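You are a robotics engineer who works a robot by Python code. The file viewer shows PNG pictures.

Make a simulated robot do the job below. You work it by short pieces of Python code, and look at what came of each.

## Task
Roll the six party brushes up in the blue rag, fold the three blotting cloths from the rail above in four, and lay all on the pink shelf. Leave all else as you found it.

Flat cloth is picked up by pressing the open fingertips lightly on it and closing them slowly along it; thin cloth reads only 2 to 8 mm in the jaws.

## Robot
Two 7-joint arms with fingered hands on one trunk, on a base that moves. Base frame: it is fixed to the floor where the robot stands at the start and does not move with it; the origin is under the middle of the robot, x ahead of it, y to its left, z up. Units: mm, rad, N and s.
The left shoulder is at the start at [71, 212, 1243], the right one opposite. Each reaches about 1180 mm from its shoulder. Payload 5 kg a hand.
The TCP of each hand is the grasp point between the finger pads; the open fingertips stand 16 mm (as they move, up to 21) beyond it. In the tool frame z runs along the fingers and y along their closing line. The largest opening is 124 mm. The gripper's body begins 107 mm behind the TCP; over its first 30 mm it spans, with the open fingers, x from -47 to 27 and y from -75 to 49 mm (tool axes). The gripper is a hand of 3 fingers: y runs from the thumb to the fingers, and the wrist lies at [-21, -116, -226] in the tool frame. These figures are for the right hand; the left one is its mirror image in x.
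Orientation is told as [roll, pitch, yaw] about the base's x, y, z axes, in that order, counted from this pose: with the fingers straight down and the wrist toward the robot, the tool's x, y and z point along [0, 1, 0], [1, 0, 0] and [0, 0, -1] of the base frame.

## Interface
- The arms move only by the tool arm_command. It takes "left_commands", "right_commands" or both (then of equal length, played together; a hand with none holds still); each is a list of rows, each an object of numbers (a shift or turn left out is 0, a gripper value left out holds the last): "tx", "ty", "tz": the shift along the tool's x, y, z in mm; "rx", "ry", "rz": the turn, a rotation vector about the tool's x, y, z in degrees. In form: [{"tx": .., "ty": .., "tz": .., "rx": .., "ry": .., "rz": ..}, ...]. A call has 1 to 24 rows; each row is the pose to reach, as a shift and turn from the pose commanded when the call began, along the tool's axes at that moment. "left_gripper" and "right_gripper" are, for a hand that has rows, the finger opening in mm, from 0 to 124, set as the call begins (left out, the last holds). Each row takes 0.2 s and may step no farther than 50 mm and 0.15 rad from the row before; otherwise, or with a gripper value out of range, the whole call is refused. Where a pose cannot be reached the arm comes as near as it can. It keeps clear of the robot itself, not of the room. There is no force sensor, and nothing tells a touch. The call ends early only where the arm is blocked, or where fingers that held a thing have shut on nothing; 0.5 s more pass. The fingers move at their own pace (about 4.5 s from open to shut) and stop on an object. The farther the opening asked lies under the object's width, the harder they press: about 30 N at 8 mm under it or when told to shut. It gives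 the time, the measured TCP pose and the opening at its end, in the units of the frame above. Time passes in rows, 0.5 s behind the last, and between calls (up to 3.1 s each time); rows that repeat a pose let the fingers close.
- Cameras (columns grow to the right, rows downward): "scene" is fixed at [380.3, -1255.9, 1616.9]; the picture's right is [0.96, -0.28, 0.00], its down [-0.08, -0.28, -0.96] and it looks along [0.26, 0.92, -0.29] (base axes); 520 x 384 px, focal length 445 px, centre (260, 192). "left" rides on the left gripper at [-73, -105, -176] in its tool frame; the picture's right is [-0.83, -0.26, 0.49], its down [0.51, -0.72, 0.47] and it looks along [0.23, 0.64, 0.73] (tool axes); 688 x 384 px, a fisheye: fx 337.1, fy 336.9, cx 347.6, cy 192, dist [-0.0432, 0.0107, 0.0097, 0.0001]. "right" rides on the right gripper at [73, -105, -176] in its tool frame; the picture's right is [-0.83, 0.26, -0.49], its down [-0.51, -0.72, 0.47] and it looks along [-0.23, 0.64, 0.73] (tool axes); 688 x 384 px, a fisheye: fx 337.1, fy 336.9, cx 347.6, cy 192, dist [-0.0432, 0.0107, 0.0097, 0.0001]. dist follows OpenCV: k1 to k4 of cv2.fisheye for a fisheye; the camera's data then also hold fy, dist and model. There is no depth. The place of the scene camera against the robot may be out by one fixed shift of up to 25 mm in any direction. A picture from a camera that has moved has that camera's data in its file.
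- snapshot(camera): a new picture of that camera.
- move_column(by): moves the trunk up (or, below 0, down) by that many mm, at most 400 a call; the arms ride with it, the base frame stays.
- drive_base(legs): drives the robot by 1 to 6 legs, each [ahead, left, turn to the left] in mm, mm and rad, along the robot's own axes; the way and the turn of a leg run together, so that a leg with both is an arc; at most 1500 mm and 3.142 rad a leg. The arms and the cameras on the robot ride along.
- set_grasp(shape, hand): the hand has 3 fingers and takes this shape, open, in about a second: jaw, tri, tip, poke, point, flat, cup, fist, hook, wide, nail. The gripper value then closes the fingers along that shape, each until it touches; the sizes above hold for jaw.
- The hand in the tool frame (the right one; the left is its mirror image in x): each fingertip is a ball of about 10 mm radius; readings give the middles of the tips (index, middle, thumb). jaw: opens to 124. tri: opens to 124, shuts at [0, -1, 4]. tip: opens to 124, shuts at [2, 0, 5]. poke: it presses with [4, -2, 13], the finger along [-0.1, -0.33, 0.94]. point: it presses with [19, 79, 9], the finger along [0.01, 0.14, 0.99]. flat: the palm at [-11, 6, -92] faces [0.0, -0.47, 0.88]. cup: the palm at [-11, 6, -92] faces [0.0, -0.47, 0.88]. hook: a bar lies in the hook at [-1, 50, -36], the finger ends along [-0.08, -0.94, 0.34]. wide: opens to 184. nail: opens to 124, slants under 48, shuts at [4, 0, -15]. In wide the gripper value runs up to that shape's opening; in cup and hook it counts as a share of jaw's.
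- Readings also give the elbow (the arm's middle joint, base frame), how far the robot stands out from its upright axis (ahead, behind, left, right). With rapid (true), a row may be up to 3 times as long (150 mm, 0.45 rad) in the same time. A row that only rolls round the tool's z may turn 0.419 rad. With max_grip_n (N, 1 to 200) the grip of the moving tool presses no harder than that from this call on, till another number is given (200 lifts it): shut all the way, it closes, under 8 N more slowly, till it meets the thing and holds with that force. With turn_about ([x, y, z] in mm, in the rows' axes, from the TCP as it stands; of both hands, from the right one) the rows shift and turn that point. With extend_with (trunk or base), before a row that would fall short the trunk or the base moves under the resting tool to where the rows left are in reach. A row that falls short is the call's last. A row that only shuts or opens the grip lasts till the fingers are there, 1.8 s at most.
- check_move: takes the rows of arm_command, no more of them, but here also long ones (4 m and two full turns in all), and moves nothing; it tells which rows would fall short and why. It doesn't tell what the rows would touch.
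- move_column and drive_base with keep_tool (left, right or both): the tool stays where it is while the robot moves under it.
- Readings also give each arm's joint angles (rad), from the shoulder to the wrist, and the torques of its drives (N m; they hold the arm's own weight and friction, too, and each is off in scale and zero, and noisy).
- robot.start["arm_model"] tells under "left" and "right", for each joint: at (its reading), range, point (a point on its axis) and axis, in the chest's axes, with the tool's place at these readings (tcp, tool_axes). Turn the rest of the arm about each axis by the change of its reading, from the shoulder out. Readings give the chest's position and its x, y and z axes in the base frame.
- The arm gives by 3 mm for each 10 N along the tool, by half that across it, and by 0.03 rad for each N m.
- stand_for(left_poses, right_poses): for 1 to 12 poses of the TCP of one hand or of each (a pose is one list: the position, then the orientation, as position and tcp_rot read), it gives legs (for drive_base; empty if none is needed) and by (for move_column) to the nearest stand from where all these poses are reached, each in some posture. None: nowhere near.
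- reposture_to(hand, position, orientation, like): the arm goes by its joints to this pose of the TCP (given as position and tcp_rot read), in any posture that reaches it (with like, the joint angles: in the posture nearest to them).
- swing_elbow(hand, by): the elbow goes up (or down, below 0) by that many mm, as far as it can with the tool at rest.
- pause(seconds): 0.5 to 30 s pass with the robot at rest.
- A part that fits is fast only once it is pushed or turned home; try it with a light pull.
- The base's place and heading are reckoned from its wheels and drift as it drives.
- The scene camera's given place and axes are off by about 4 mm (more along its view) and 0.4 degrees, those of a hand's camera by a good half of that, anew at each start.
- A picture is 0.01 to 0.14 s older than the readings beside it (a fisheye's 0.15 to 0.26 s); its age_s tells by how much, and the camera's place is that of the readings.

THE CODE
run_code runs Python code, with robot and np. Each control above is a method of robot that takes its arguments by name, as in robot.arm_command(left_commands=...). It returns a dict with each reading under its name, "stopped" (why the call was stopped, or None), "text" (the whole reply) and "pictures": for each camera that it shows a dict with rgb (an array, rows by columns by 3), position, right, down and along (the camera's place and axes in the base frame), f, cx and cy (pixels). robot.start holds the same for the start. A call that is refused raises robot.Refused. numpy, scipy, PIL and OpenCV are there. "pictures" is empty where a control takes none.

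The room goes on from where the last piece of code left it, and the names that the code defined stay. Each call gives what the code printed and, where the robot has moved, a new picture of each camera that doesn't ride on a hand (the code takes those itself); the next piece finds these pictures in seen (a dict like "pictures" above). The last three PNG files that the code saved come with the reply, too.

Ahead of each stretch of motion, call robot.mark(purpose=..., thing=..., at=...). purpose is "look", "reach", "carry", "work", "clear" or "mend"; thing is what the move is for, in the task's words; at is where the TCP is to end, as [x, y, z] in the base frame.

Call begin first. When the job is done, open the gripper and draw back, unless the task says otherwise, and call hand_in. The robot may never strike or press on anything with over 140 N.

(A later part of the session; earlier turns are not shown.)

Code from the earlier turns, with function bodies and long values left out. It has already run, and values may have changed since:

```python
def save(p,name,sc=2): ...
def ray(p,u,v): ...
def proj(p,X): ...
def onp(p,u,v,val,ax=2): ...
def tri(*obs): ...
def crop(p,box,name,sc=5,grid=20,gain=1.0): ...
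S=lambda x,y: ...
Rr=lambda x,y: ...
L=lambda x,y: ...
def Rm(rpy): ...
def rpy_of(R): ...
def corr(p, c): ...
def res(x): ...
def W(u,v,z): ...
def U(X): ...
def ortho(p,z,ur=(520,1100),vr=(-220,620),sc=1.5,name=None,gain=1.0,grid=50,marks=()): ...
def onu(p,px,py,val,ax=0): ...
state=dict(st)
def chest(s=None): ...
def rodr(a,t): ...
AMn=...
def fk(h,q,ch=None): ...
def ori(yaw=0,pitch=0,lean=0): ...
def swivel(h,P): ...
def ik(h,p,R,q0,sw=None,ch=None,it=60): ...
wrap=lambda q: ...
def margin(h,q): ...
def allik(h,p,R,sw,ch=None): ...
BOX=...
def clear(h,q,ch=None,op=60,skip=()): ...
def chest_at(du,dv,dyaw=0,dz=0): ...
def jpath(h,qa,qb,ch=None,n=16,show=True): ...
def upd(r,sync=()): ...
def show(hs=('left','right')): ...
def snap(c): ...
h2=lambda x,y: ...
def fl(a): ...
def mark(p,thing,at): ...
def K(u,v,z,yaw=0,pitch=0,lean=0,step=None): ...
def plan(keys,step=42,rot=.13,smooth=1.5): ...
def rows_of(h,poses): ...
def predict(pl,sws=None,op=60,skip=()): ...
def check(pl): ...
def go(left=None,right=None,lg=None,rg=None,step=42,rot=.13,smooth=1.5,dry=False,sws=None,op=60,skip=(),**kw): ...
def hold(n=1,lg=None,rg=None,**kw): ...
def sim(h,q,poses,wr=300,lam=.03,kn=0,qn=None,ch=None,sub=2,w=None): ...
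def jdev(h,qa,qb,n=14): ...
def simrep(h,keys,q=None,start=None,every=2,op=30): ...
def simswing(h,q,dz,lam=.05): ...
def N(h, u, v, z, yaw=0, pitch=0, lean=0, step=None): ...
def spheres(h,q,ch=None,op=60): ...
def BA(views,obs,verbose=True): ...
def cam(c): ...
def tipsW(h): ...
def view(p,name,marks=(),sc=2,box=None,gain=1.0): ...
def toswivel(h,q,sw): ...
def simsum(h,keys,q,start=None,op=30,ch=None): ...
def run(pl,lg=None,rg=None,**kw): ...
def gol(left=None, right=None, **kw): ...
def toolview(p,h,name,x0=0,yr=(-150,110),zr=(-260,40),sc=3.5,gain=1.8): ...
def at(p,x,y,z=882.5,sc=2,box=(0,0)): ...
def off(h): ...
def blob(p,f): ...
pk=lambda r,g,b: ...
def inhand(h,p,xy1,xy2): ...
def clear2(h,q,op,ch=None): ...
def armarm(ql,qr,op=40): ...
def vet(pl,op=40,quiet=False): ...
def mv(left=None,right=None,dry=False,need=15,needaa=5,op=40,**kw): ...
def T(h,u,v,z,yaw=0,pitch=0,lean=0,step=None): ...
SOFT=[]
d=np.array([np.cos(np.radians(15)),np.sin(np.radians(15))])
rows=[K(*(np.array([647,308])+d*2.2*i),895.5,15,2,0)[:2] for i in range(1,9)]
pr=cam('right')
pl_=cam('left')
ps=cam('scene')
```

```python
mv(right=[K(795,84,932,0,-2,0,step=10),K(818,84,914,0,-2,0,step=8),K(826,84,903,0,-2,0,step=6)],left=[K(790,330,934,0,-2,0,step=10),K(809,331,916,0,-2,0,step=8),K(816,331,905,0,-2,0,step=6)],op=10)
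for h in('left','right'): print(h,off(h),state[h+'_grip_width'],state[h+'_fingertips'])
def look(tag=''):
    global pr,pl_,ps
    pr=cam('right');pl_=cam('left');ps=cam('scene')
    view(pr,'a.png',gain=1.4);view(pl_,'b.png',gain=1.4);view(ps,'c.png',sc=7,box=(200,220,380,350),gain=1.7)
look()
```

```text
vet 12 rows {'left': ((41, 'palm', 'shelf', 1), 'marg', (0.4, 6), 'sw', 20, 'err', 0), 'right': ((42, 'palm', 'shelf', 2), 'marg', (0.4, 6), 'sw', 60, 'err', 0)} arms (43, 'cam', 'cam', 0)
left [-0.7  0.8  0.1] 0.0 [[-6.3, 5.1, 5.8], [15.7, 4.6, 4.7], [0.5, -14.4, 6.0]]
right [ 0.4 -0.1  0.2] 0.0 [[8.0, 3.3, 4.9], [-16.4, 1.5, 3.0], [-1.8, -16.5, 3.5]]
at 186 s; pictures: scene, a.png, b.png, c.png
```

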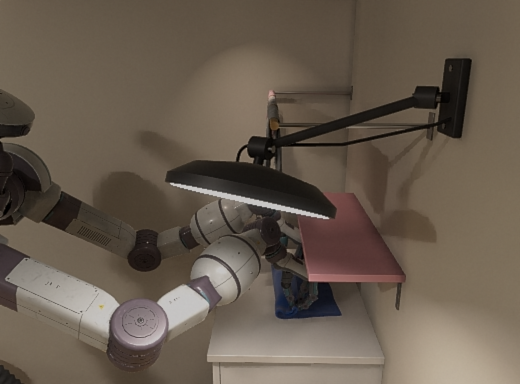

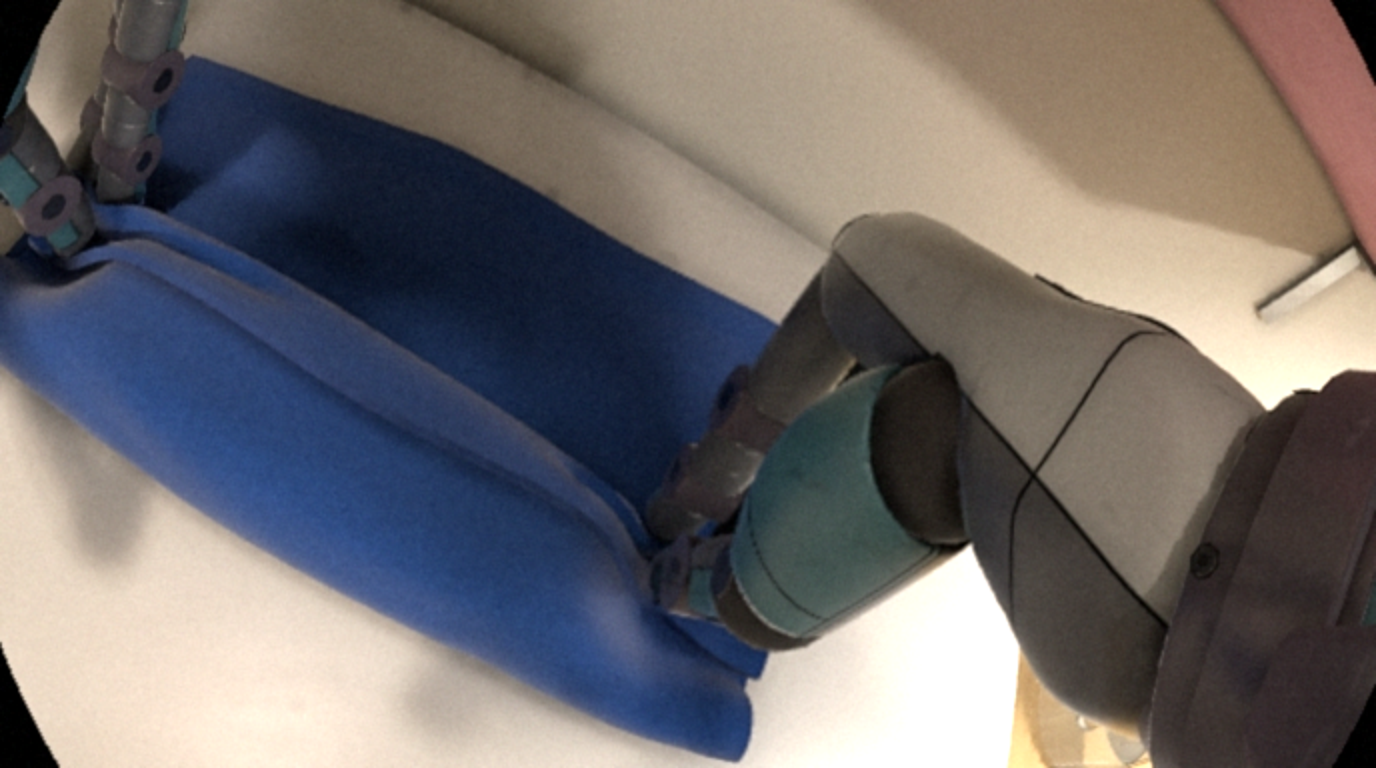

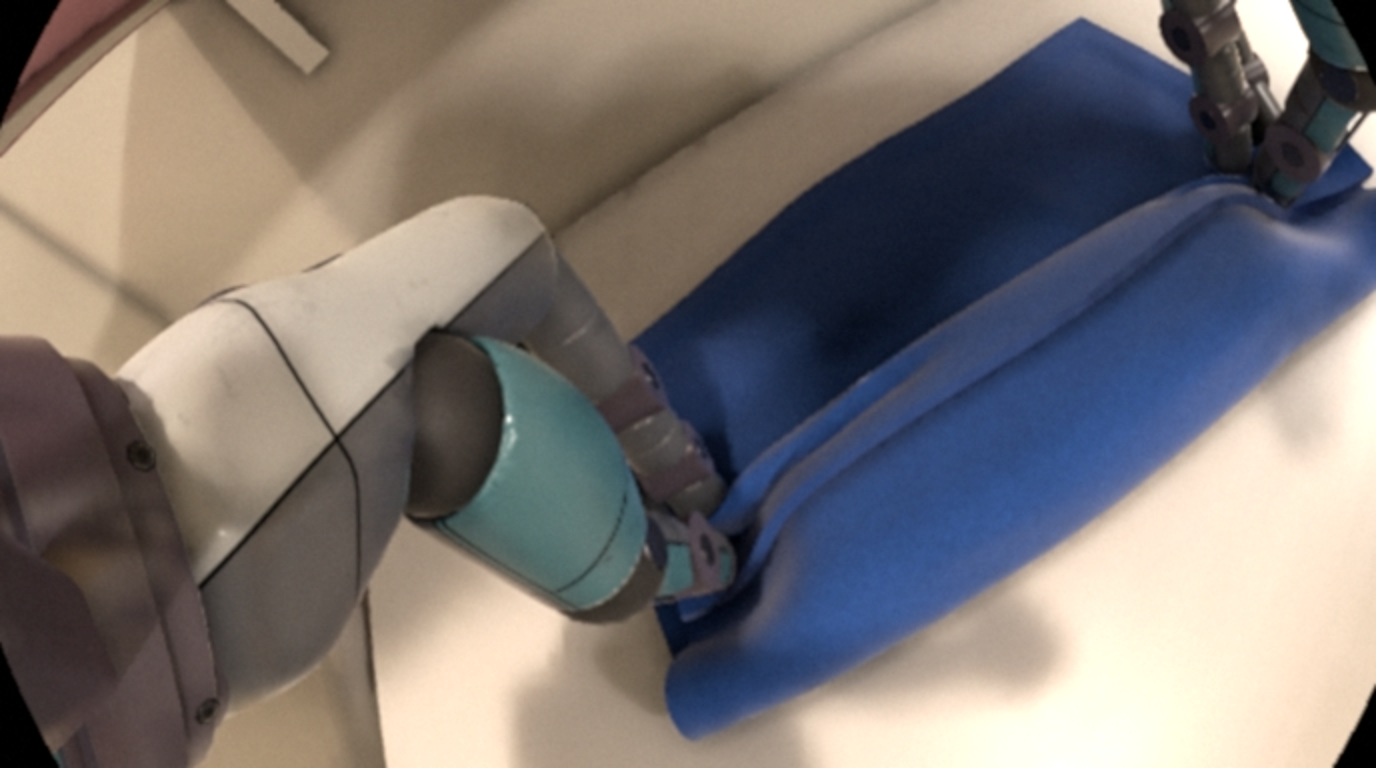

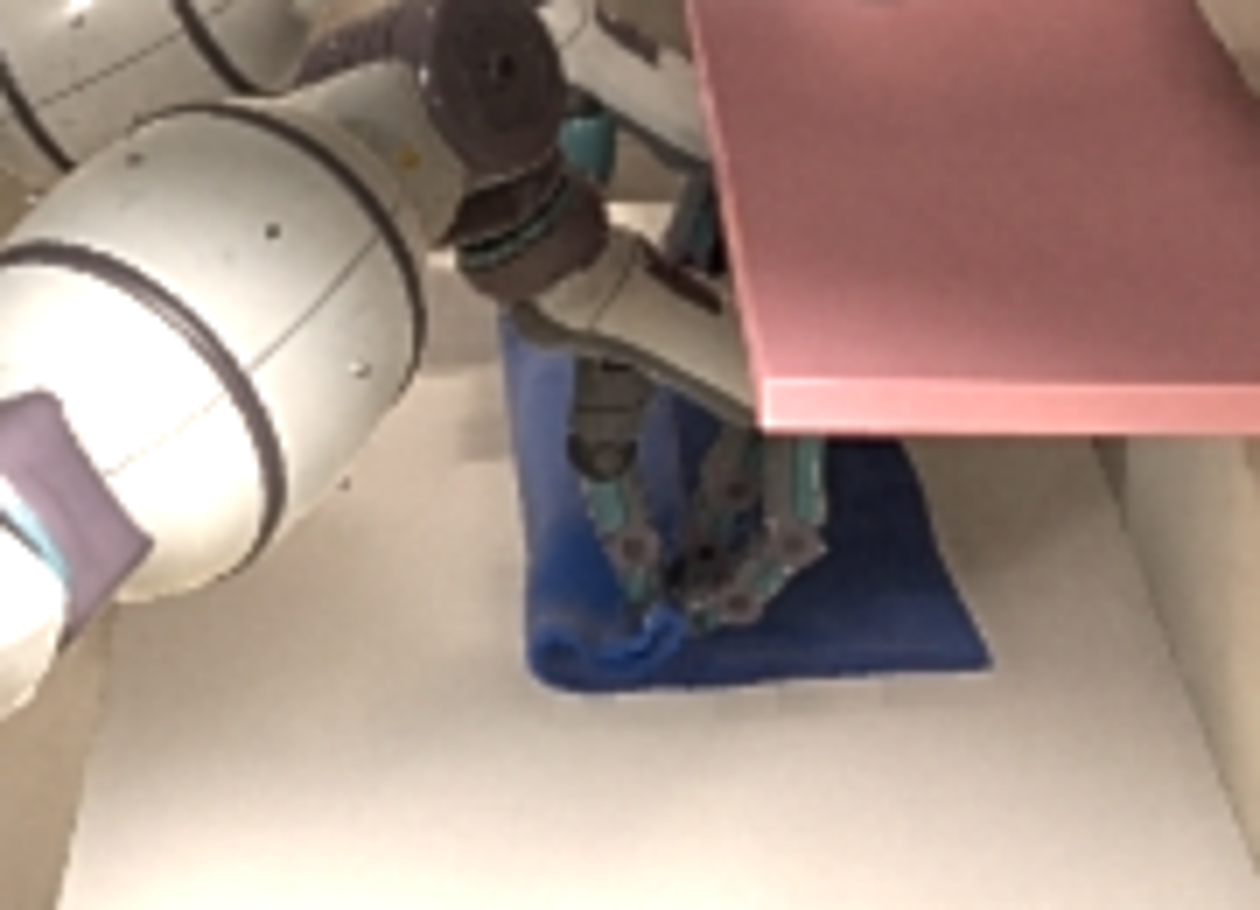

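```python
sb=(200,220)
print('near fold',at(ps,503,320,895,7,sb),at(ps,515,480,895,7,sb),at(ps,528,660,893,7,sb),'ridge',at(ps,680,440,905,7,sb),at(ps,645,430,910,7,sb))
print('tail corners',at(ps,992,665,880,7,sb),at(pr,188,55,880),at(pl_,1080,17,880))
for nm,p_,xy in [('near fold',pr,(330,590)),('hem edge',pr,(370,405)),('ridge far',pr,(400,340)),('near fold',pl_,(1000,580)),('hem edge',pl_,(990,365)),('ridge far',pl_,(990,292))]:
    print(nm,[at(p_,*xy,z).tolist() for z in(890,905,920)])
ortho(pr,900,ur=(700,1000),vr=(0,420),sc=3,name='a.png',gain=1.6,grid=20);ortho(pl_,900,ur=(700,1000),vr=(0,420),sc=3,name='b.png',gain=1.6,grid=20)
```

```text
near fold [751.8 346.1 895. ] [756.1 183.6 895. ] [759.8  38.7 893. ] ridge [831.9 203.8 905. ] [815.8 203.8 910. ]
tail corners [953.2  58.7 880. ] [908.5 381.9 880. ] [958.3  62.8 880. ]
near fold [[757.0, 176.3, 890.0], [754.9, 174.7, 905.0], [752.8, 173.2, 920.0]]
hem edge [[814.1, 194.5, 890.0], [807.6, 191.5, 905.0], [801.2, 188.6, 920.0]]
ridge far [[839.9, 198.6, 890.0], [831.5, 195.4, 905.0], [823.0, 192.2, 920.0]]
near fold [[754.7, 253.8, 890.0], [751.7, 254.3, 905.0], [748.7, 254.7, 920.0]]
hem edge [[817.2, 223.0, 890.0], [809.4, 225.8, 905.0], [801.5, 228.7, 920.0]]
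ridge far [[841.3, 207.8, 890.0], [831.6, 211.8, 905.0], [821.9, 215.8, 920.0]]
at 186 s; pictures: a.png, b.png
```

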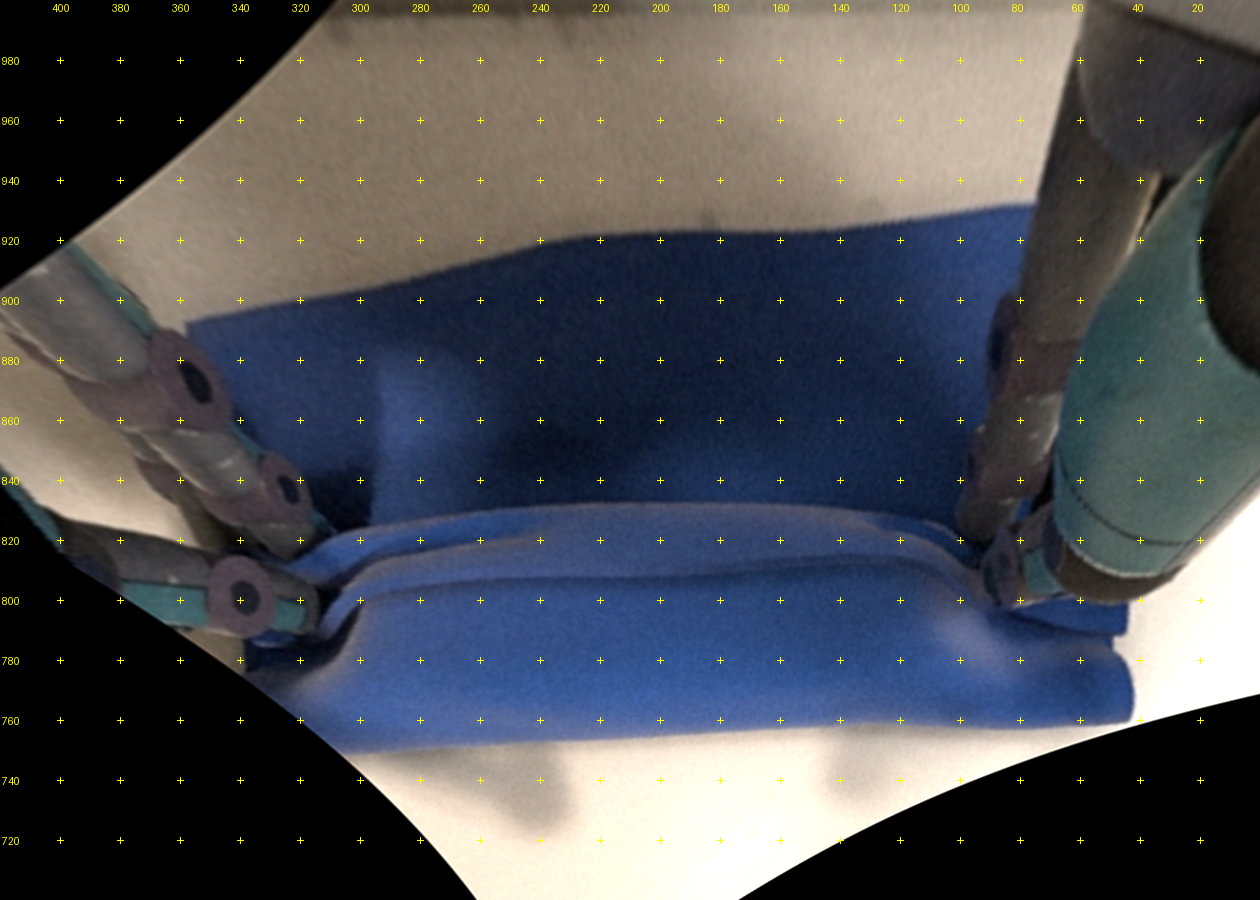

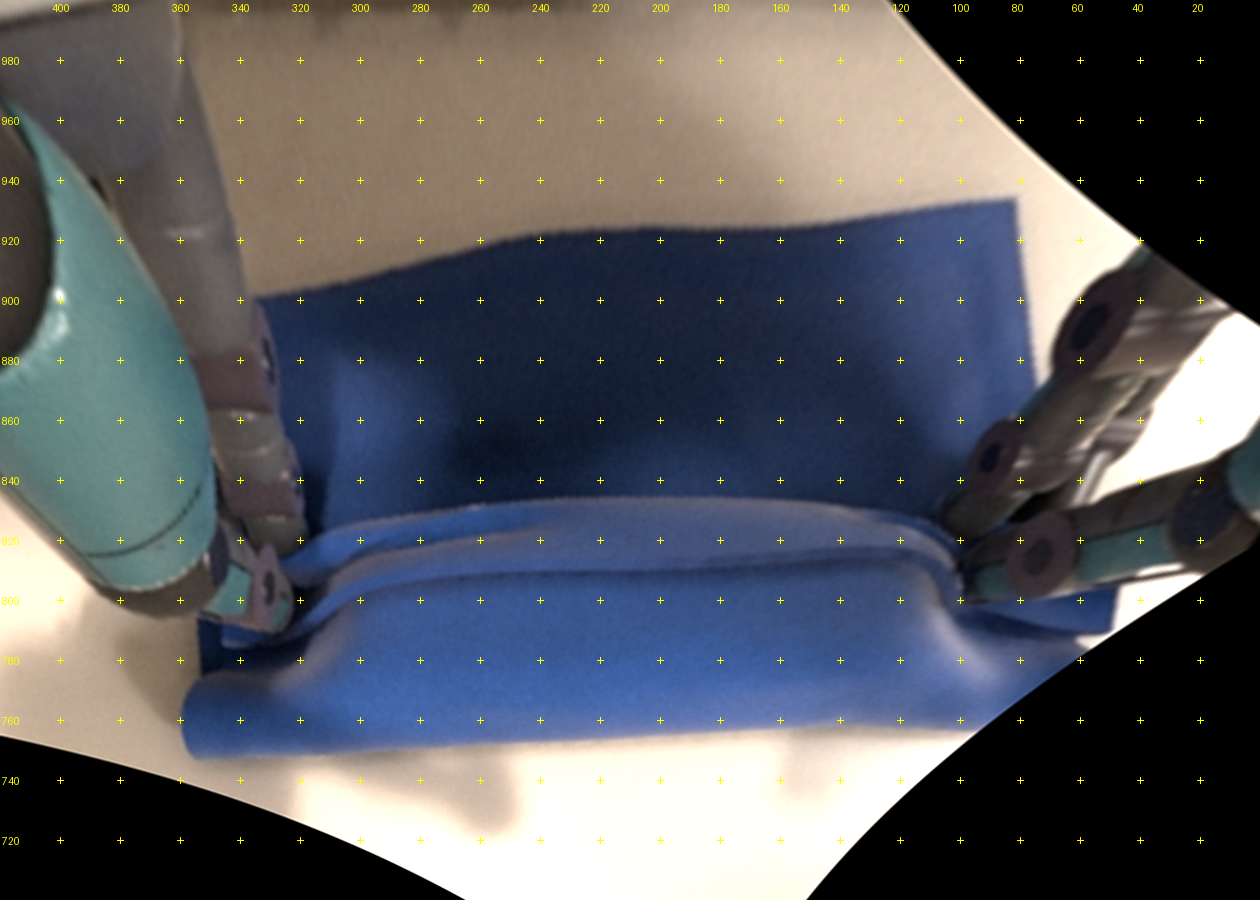

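```python
mark('clear','blue rag (flap)',(830,84,950))
def two(R,L,**kw): return mv(right=R,left=L,**kw)
pl=plan({'right':[K(836,84,904,0,-2,0,step=3),K(848,84,920,0,0,0,step=7),K(835,100,950,0,10,0,step=15)],'left':[K(826,331,906,0,-2,0,step=3),K(838,331,922,0,0,0,step=7),K(800,345,955,0,10,0,step=15)]},smooth=1)
w,aa,Q=vet(pl);assert w>15 and aa>5
run(pl,lg=34,rg=34)
look()
```

```text
vet 11 rows {'left': ((27, 'palm', 'shelf', 9), 'marg', (0.54, 6), 'sw', 19, 'err', 0), 'right': ((23, 'palm', 'shelf', 10), 'marg', (0.55, 6), 'sw', 62, 'err', 0)} arms (46, 'cam', 'cam', 0)
at 189 s; pictures: scene, a.png, b.png, c.png
```

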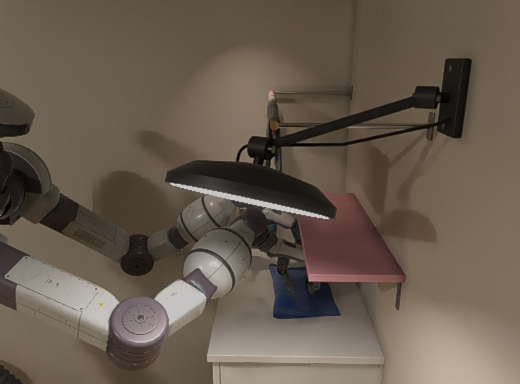

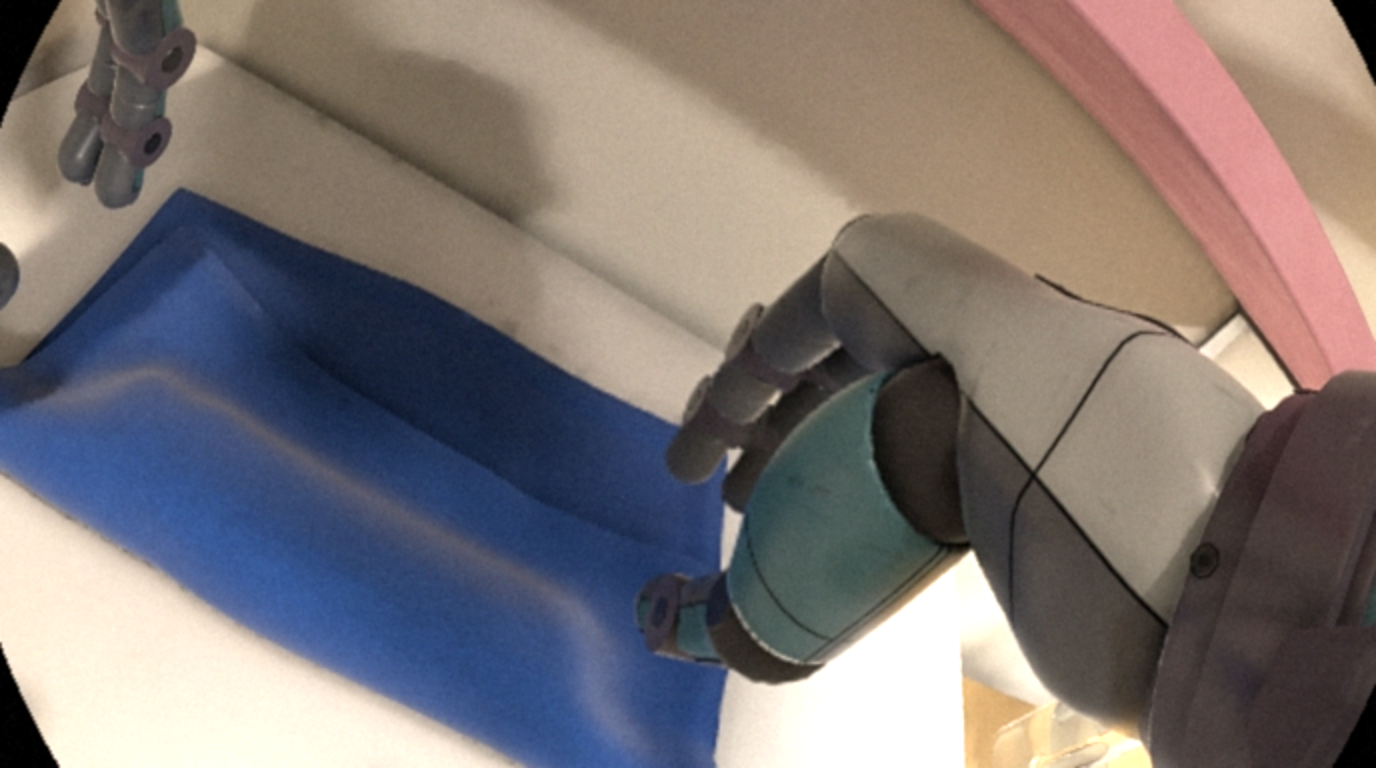

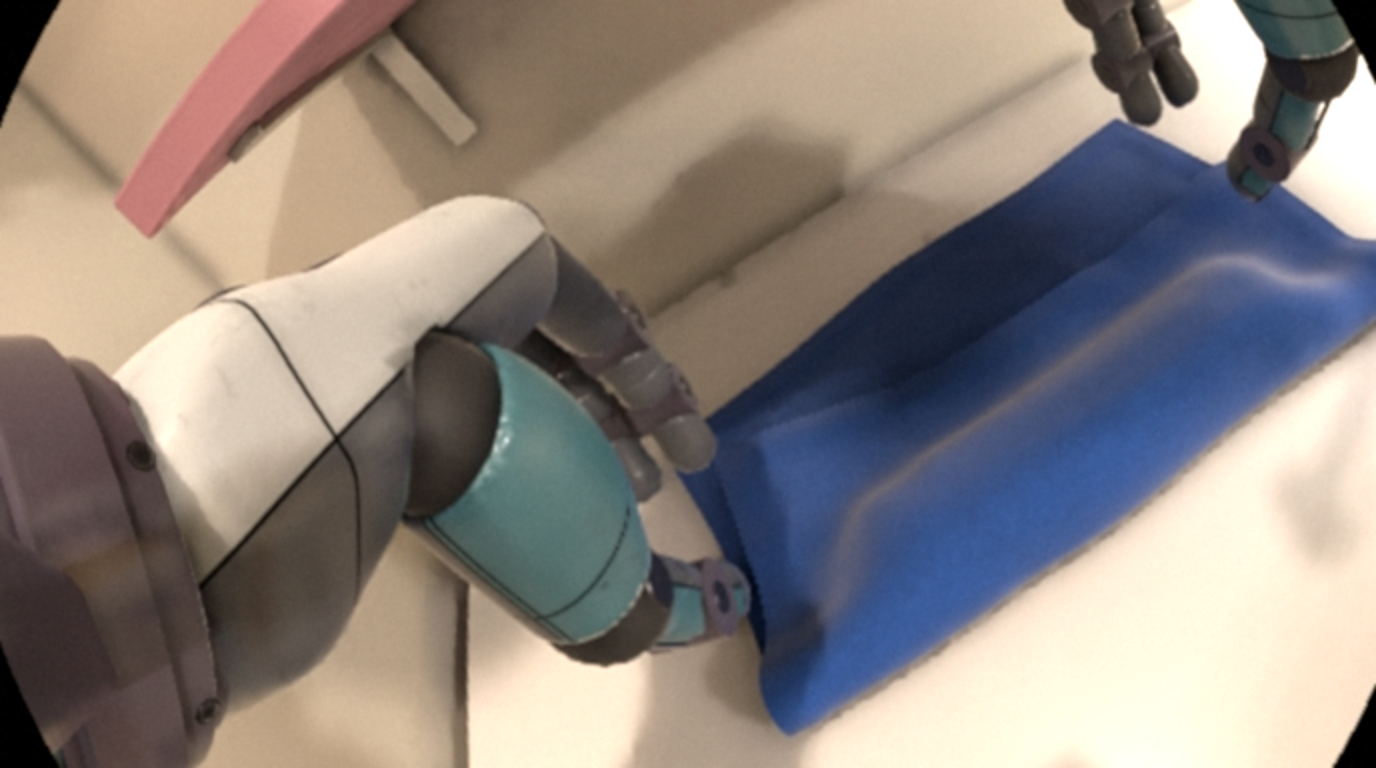

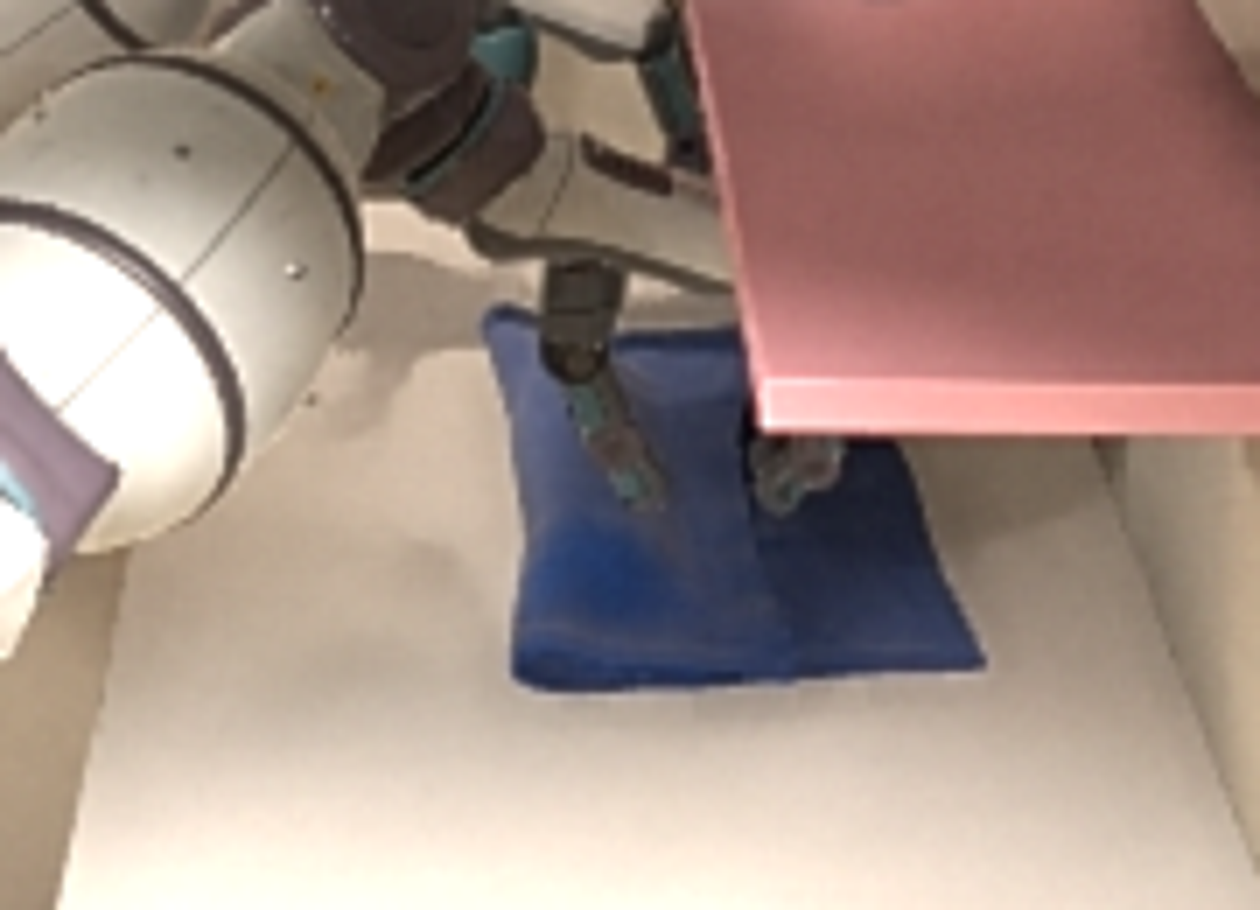

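```python
import inspect
print(BOX, SOFT)
look()
```

```text
{'back': ([1037, -2000, 0], [1200, 2000, 2500]), 'leftwall': ([-2000, 586, 0], [2000, 800, 2500]), 'table': ([560, -127, 0], [1037, 533, 877.0]), 'shelf': ([827, -204, 1124], [1037, 414, 1145]), 'rail': ([722, -266, 1325], [775, 586, 1490]), 'brR': ([747, -258, 1470], [1037, -246, 1484]), 'brL': ([747, 564, 1470], [1037, 576, 1484]), 'lamp': ([570, -590, 1335], [870, -265, 1440]), 'lamp2': ([680, -430, 1420], [1037, -330, 1560]), 'desk': ([200, -1400, 0], [1000, -205, 745]), 'carafe': ([820, -440, 740], [960, -280, 990])} []
at 189 s; pictures: a.png, b.png, c.png
```

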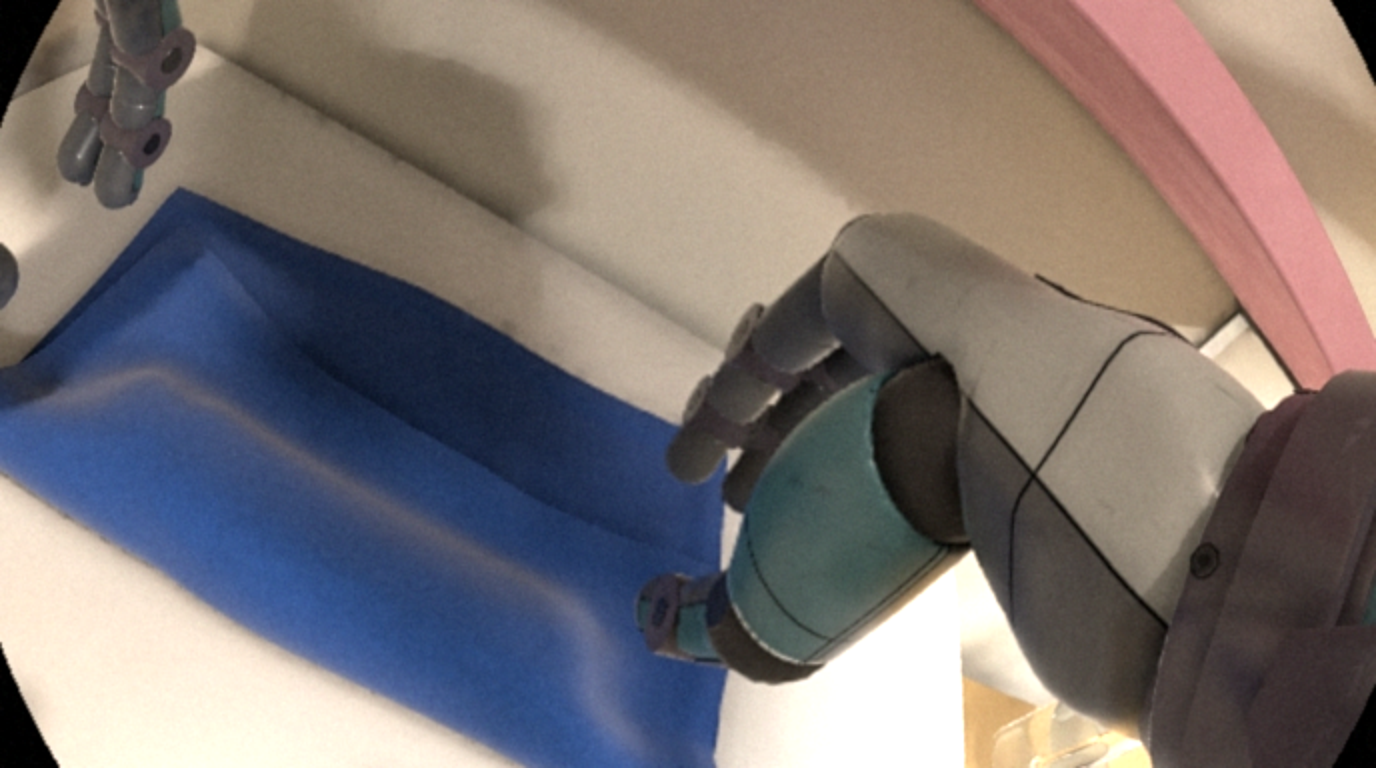

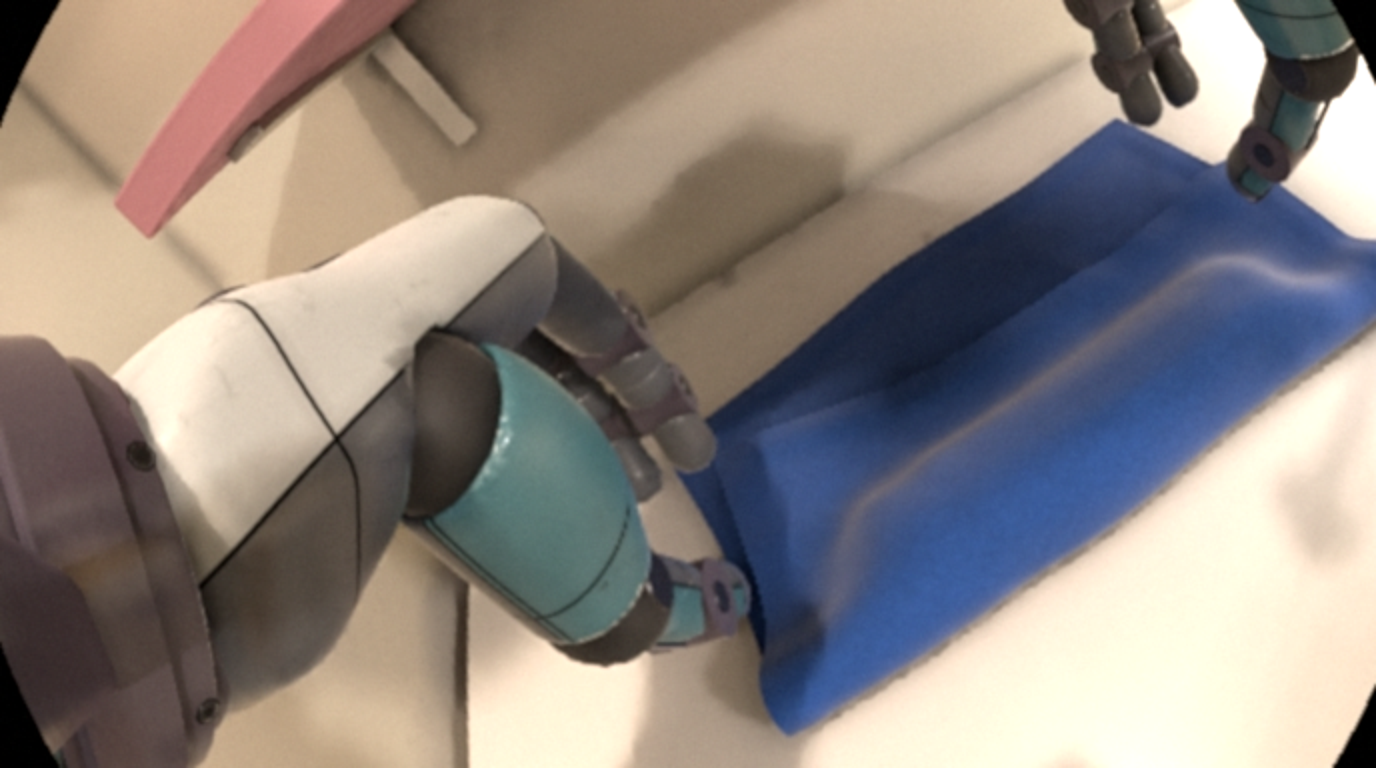

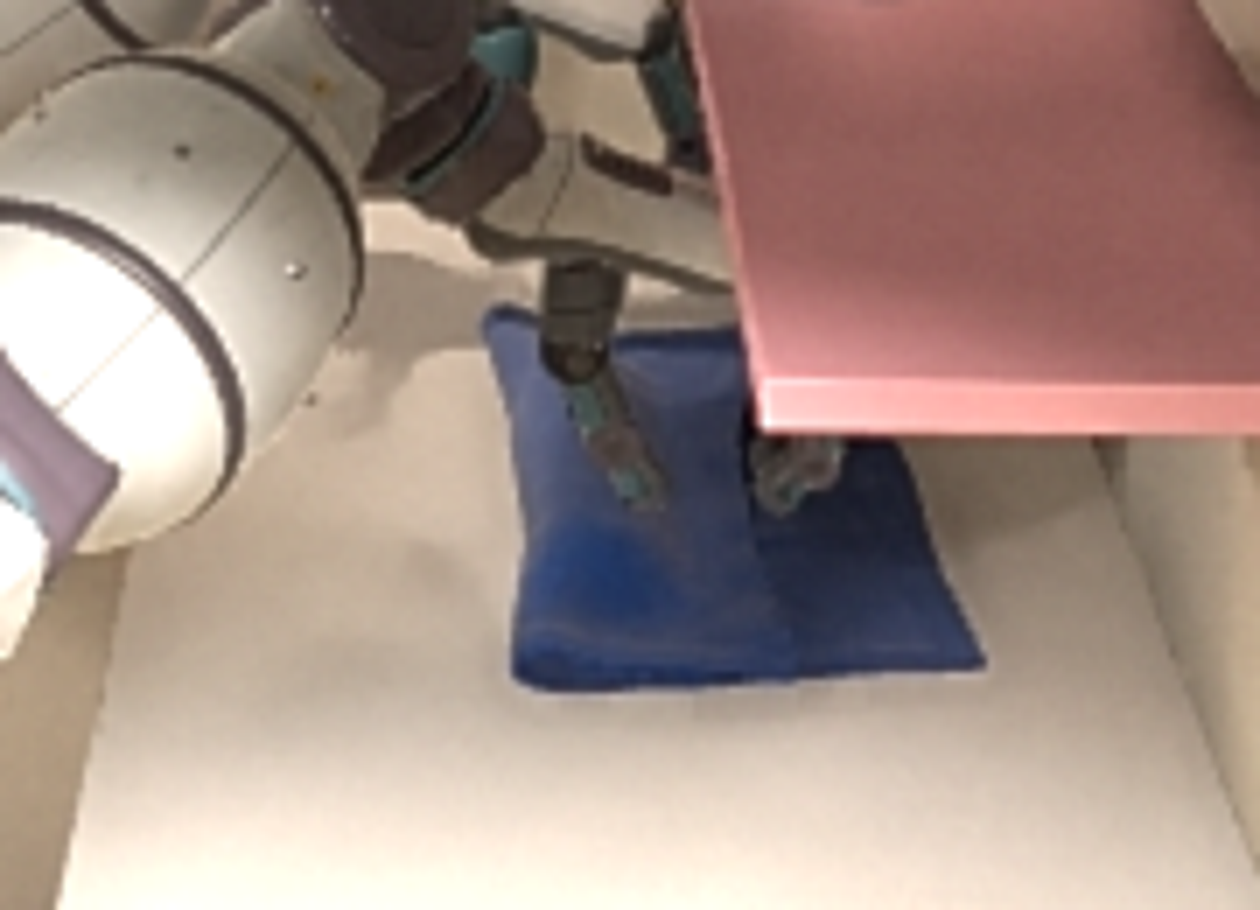

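```python
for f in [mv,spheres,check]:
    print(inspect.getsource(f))
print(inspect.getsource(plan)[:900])
ortho(pr,890,ur=(680,1020),vr=(0,420),sc=2.5,name='a.png',gain=1.6)
ortho(pl_,890,ur=(680,1020),vr=(0,420),sc=2.5,name='b.png',gain=1.6)
view(ps,'c.png',sc=2.5,gain=1.4)
show()
for h in ('left','right'): print(h, AMn[h]['rng'].round(2).tolist())
print(state.keys())
```

```text
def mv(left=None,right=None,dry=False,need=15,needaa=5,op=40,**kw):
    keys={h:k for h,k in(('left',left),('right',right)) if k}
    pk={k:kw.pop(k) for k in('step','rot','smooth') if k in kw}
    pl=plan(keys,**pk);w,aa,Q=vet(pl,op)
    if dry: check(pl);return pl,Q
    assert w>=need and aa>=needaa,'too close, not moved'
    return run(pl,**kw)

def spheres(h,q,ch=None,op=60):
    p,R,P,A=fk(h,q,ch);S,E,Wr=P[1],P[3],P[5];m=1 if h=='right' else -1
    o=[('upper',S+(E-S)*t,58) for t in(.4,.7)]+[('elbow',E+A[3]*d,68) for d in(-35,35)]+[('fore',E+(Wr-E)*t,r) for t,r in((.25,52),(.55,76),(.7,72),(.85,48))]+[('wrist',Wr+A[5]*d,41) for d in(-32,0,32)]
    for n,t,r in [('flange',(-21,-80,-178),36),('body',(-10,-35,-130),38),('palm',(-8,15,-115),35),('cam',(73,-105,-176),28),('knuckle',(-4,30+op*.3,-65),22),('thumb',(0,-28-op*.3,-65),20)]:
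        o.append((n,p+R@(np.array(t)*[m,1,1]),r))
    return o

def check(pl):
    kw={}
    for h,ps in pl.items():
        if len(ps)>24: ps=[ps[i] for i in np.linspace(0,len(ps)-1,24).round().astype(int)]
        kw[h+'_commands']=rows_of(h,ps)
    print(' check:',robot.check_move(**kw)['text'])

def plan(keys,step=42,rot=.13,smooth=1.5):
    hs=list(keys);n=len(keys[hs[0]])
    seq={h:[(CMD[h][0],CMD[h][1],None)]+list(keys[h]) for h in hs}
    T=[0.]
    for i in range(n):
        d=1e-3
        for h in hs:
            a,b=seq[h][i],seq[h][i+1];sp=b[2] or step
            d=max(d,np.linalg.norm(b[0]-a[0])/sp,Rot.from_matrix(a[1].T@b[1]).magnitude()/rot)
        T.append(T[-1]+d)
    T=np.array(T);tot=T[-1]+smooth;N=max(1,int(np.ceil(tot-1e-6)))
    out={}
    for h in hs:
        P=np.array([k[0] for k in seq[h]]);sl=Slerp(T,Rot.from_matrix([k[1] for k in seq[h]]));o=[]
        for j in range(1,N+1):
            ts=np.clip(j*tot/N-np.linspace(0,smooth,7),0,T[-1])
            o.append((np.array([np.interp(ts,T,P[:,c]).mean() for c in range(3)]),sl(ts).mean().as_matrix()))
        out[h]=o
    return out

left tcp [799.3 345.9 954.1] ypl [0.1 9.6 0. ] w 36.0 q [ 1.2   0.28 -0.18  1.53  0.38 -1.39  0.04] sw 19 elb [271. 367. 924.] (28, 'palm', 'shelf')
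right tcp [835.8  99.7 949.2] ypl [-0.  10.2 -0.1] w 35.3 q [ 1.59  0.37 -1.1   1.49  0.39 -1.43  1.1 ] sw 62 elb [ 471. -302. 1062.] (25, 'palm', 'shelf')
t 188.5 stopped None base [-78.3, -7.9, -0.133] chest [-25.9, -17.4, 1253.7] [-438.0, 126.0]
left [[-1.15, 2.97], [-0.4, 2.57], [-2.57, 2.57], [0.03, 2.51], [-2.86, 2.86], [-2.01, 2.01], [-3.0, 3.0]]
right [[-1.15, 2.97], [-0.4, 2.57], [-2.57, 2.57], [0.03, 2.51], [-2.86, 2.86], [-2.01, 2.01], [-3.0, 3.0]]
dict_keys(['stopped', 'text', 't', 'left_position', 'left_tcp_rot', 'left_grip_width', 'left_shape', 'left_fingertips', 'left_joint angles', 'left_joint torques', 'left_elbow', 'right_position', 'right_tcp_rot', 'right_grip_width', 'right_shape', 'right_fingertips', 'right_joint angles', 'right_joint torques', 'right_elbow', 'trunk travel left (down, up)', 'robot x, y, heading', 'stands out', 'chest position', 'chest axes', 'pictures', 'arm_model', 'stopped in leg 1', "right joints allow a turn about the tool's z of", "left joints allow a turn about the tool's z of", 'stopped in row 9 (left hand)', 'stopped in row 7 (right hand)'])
at 189 s; pictures: a.png, b.png, c.png
```

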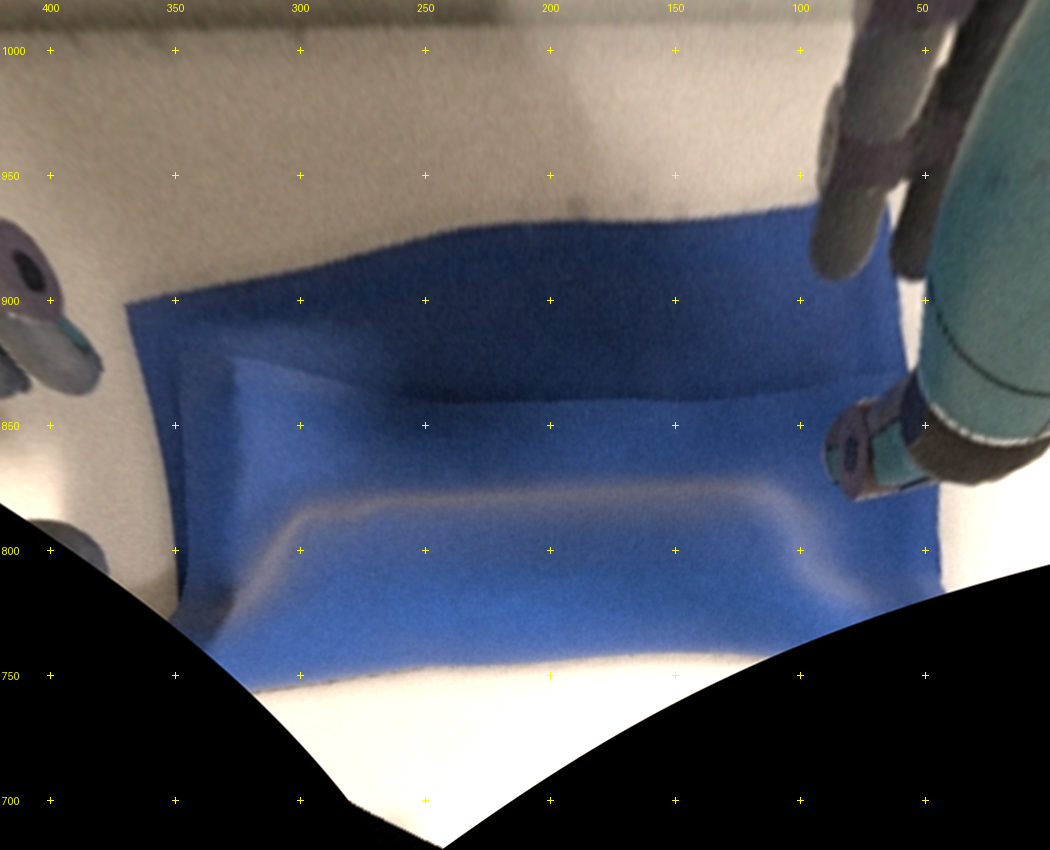

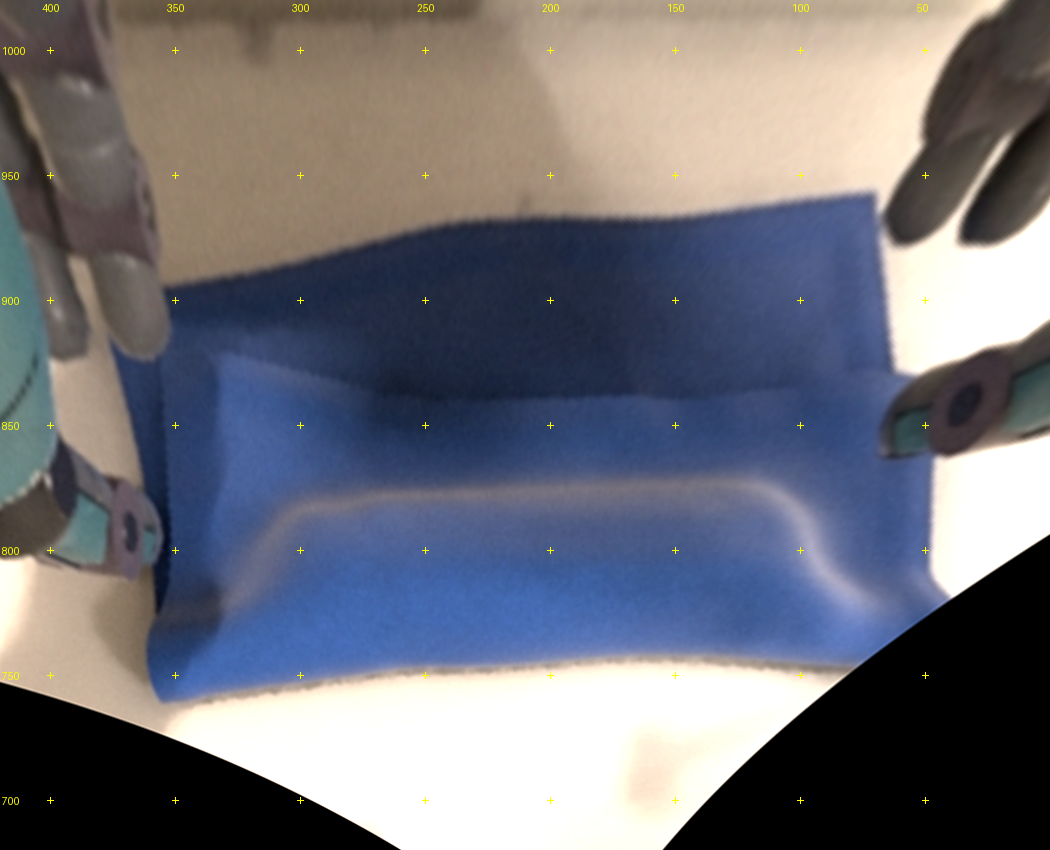

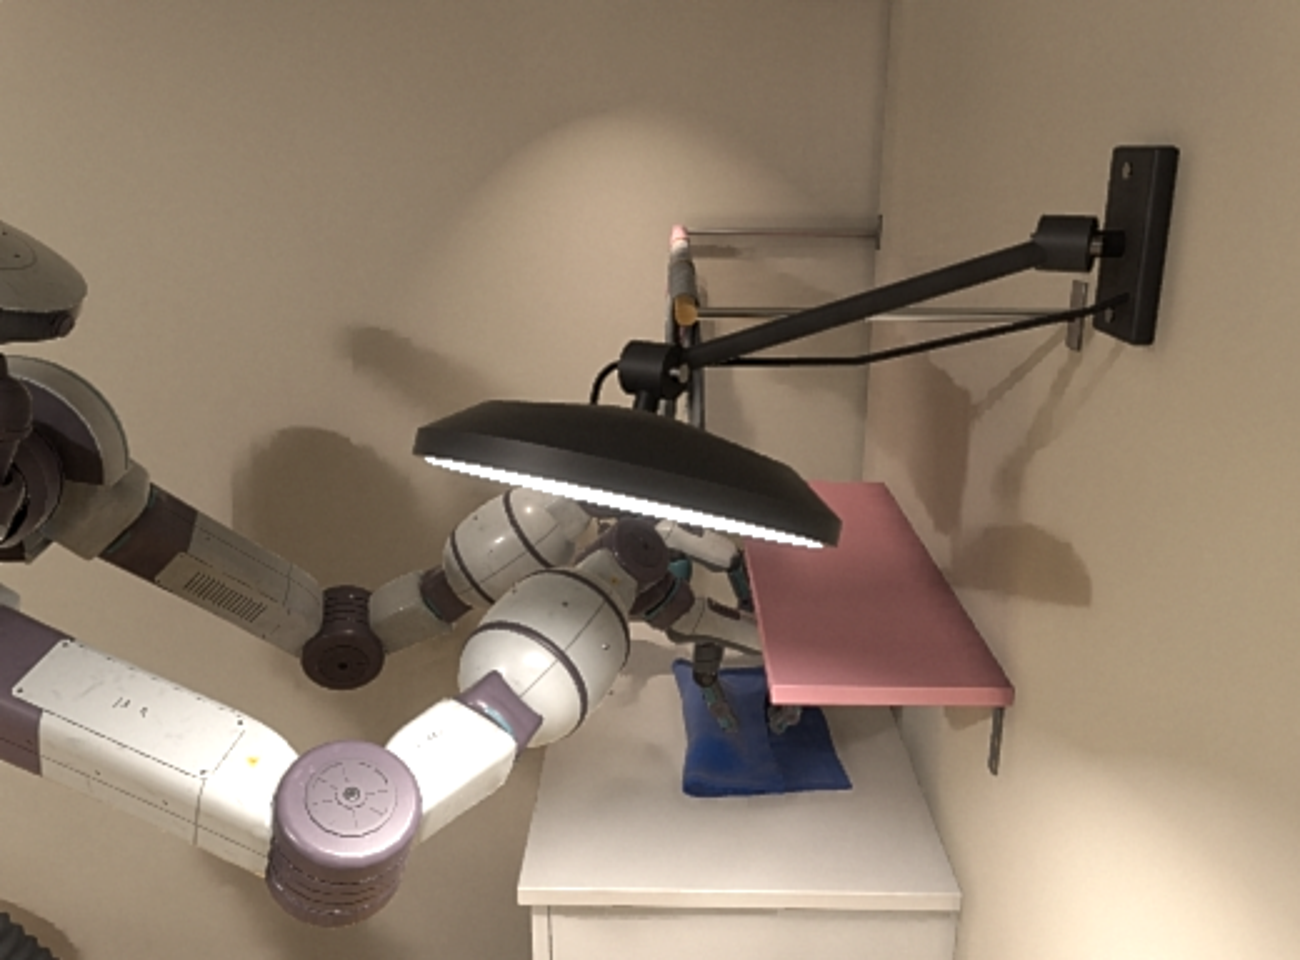

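```python
import time
for h in ('left','right'): print(h,state[h+'_fingertips'])
t0=time.time();a=np.random.rand(60,60,2)
for i in range(1000): b=np.linalg.norm(a,axis=2)
print(time.time()-t0)
t0=time.time();A=np.random.rand(70,70)+70*np.eye(70)
for i in range(1000): b=np.linalg.solve(A,A[0])
print(time.time()-t0)
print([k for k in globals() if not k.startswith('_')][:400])
```

```text
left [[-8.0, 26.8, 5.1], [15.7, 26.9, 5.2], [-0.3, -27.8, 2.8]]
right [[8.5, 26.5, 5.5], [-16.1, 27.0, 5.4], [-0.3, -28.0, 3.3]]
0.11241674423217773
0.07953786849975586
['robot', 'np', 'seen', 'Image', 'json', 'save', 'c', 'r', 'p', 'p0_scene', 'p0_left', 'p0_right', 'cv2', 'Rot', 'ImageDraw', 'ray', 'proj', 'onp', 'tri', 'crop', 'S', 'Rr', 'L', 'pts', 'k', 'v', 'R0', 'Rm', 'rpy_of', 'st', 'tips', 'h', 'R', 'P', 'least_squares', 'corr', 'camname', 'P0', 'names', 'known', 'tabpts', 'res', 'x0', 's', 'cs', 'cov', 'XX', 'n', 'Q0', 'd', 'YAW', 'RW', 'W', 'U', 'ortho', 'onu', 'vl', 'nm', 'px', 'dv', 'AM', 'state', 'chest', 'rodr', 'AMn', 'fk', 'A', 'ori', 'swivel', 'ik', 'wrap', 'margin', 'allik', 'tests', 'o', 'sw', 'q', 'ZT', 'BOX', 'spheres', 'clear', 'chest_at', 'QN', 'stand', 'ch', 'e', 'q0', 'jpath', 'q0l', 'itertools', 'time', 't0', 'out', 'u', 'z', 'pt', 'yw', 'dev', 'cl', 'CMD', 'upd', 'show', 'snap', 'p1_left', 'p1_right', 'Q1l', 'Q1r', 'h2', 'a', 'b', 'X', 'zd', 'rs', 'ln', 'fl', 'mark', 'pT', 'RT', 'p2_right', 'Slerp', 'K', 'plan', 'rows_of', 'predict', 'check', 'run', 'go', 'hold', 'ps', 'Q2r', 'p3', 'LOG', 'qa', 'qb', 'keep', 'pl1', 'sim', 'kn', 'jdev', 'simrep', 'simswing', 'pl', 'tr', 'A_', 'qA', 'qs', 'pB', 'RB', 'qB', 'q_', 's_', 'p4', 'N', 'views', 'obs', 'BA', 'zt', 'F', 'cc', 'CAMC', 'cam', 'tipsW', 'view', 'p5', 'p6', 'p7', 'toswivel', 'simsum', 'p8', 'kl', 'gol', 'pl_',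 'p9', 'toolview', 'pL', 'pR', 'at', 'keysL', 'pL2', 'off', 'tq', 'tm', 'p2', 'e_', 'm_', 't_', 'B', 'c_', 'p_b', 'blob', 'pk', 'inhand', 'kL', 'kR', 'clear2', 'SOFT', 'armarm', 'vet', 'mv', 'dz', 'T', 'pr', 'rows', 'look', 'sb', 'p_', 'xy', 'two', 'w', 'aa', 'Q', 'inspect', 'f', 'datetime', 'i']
at 189 s; pictures: none, as the robot has not moved
```

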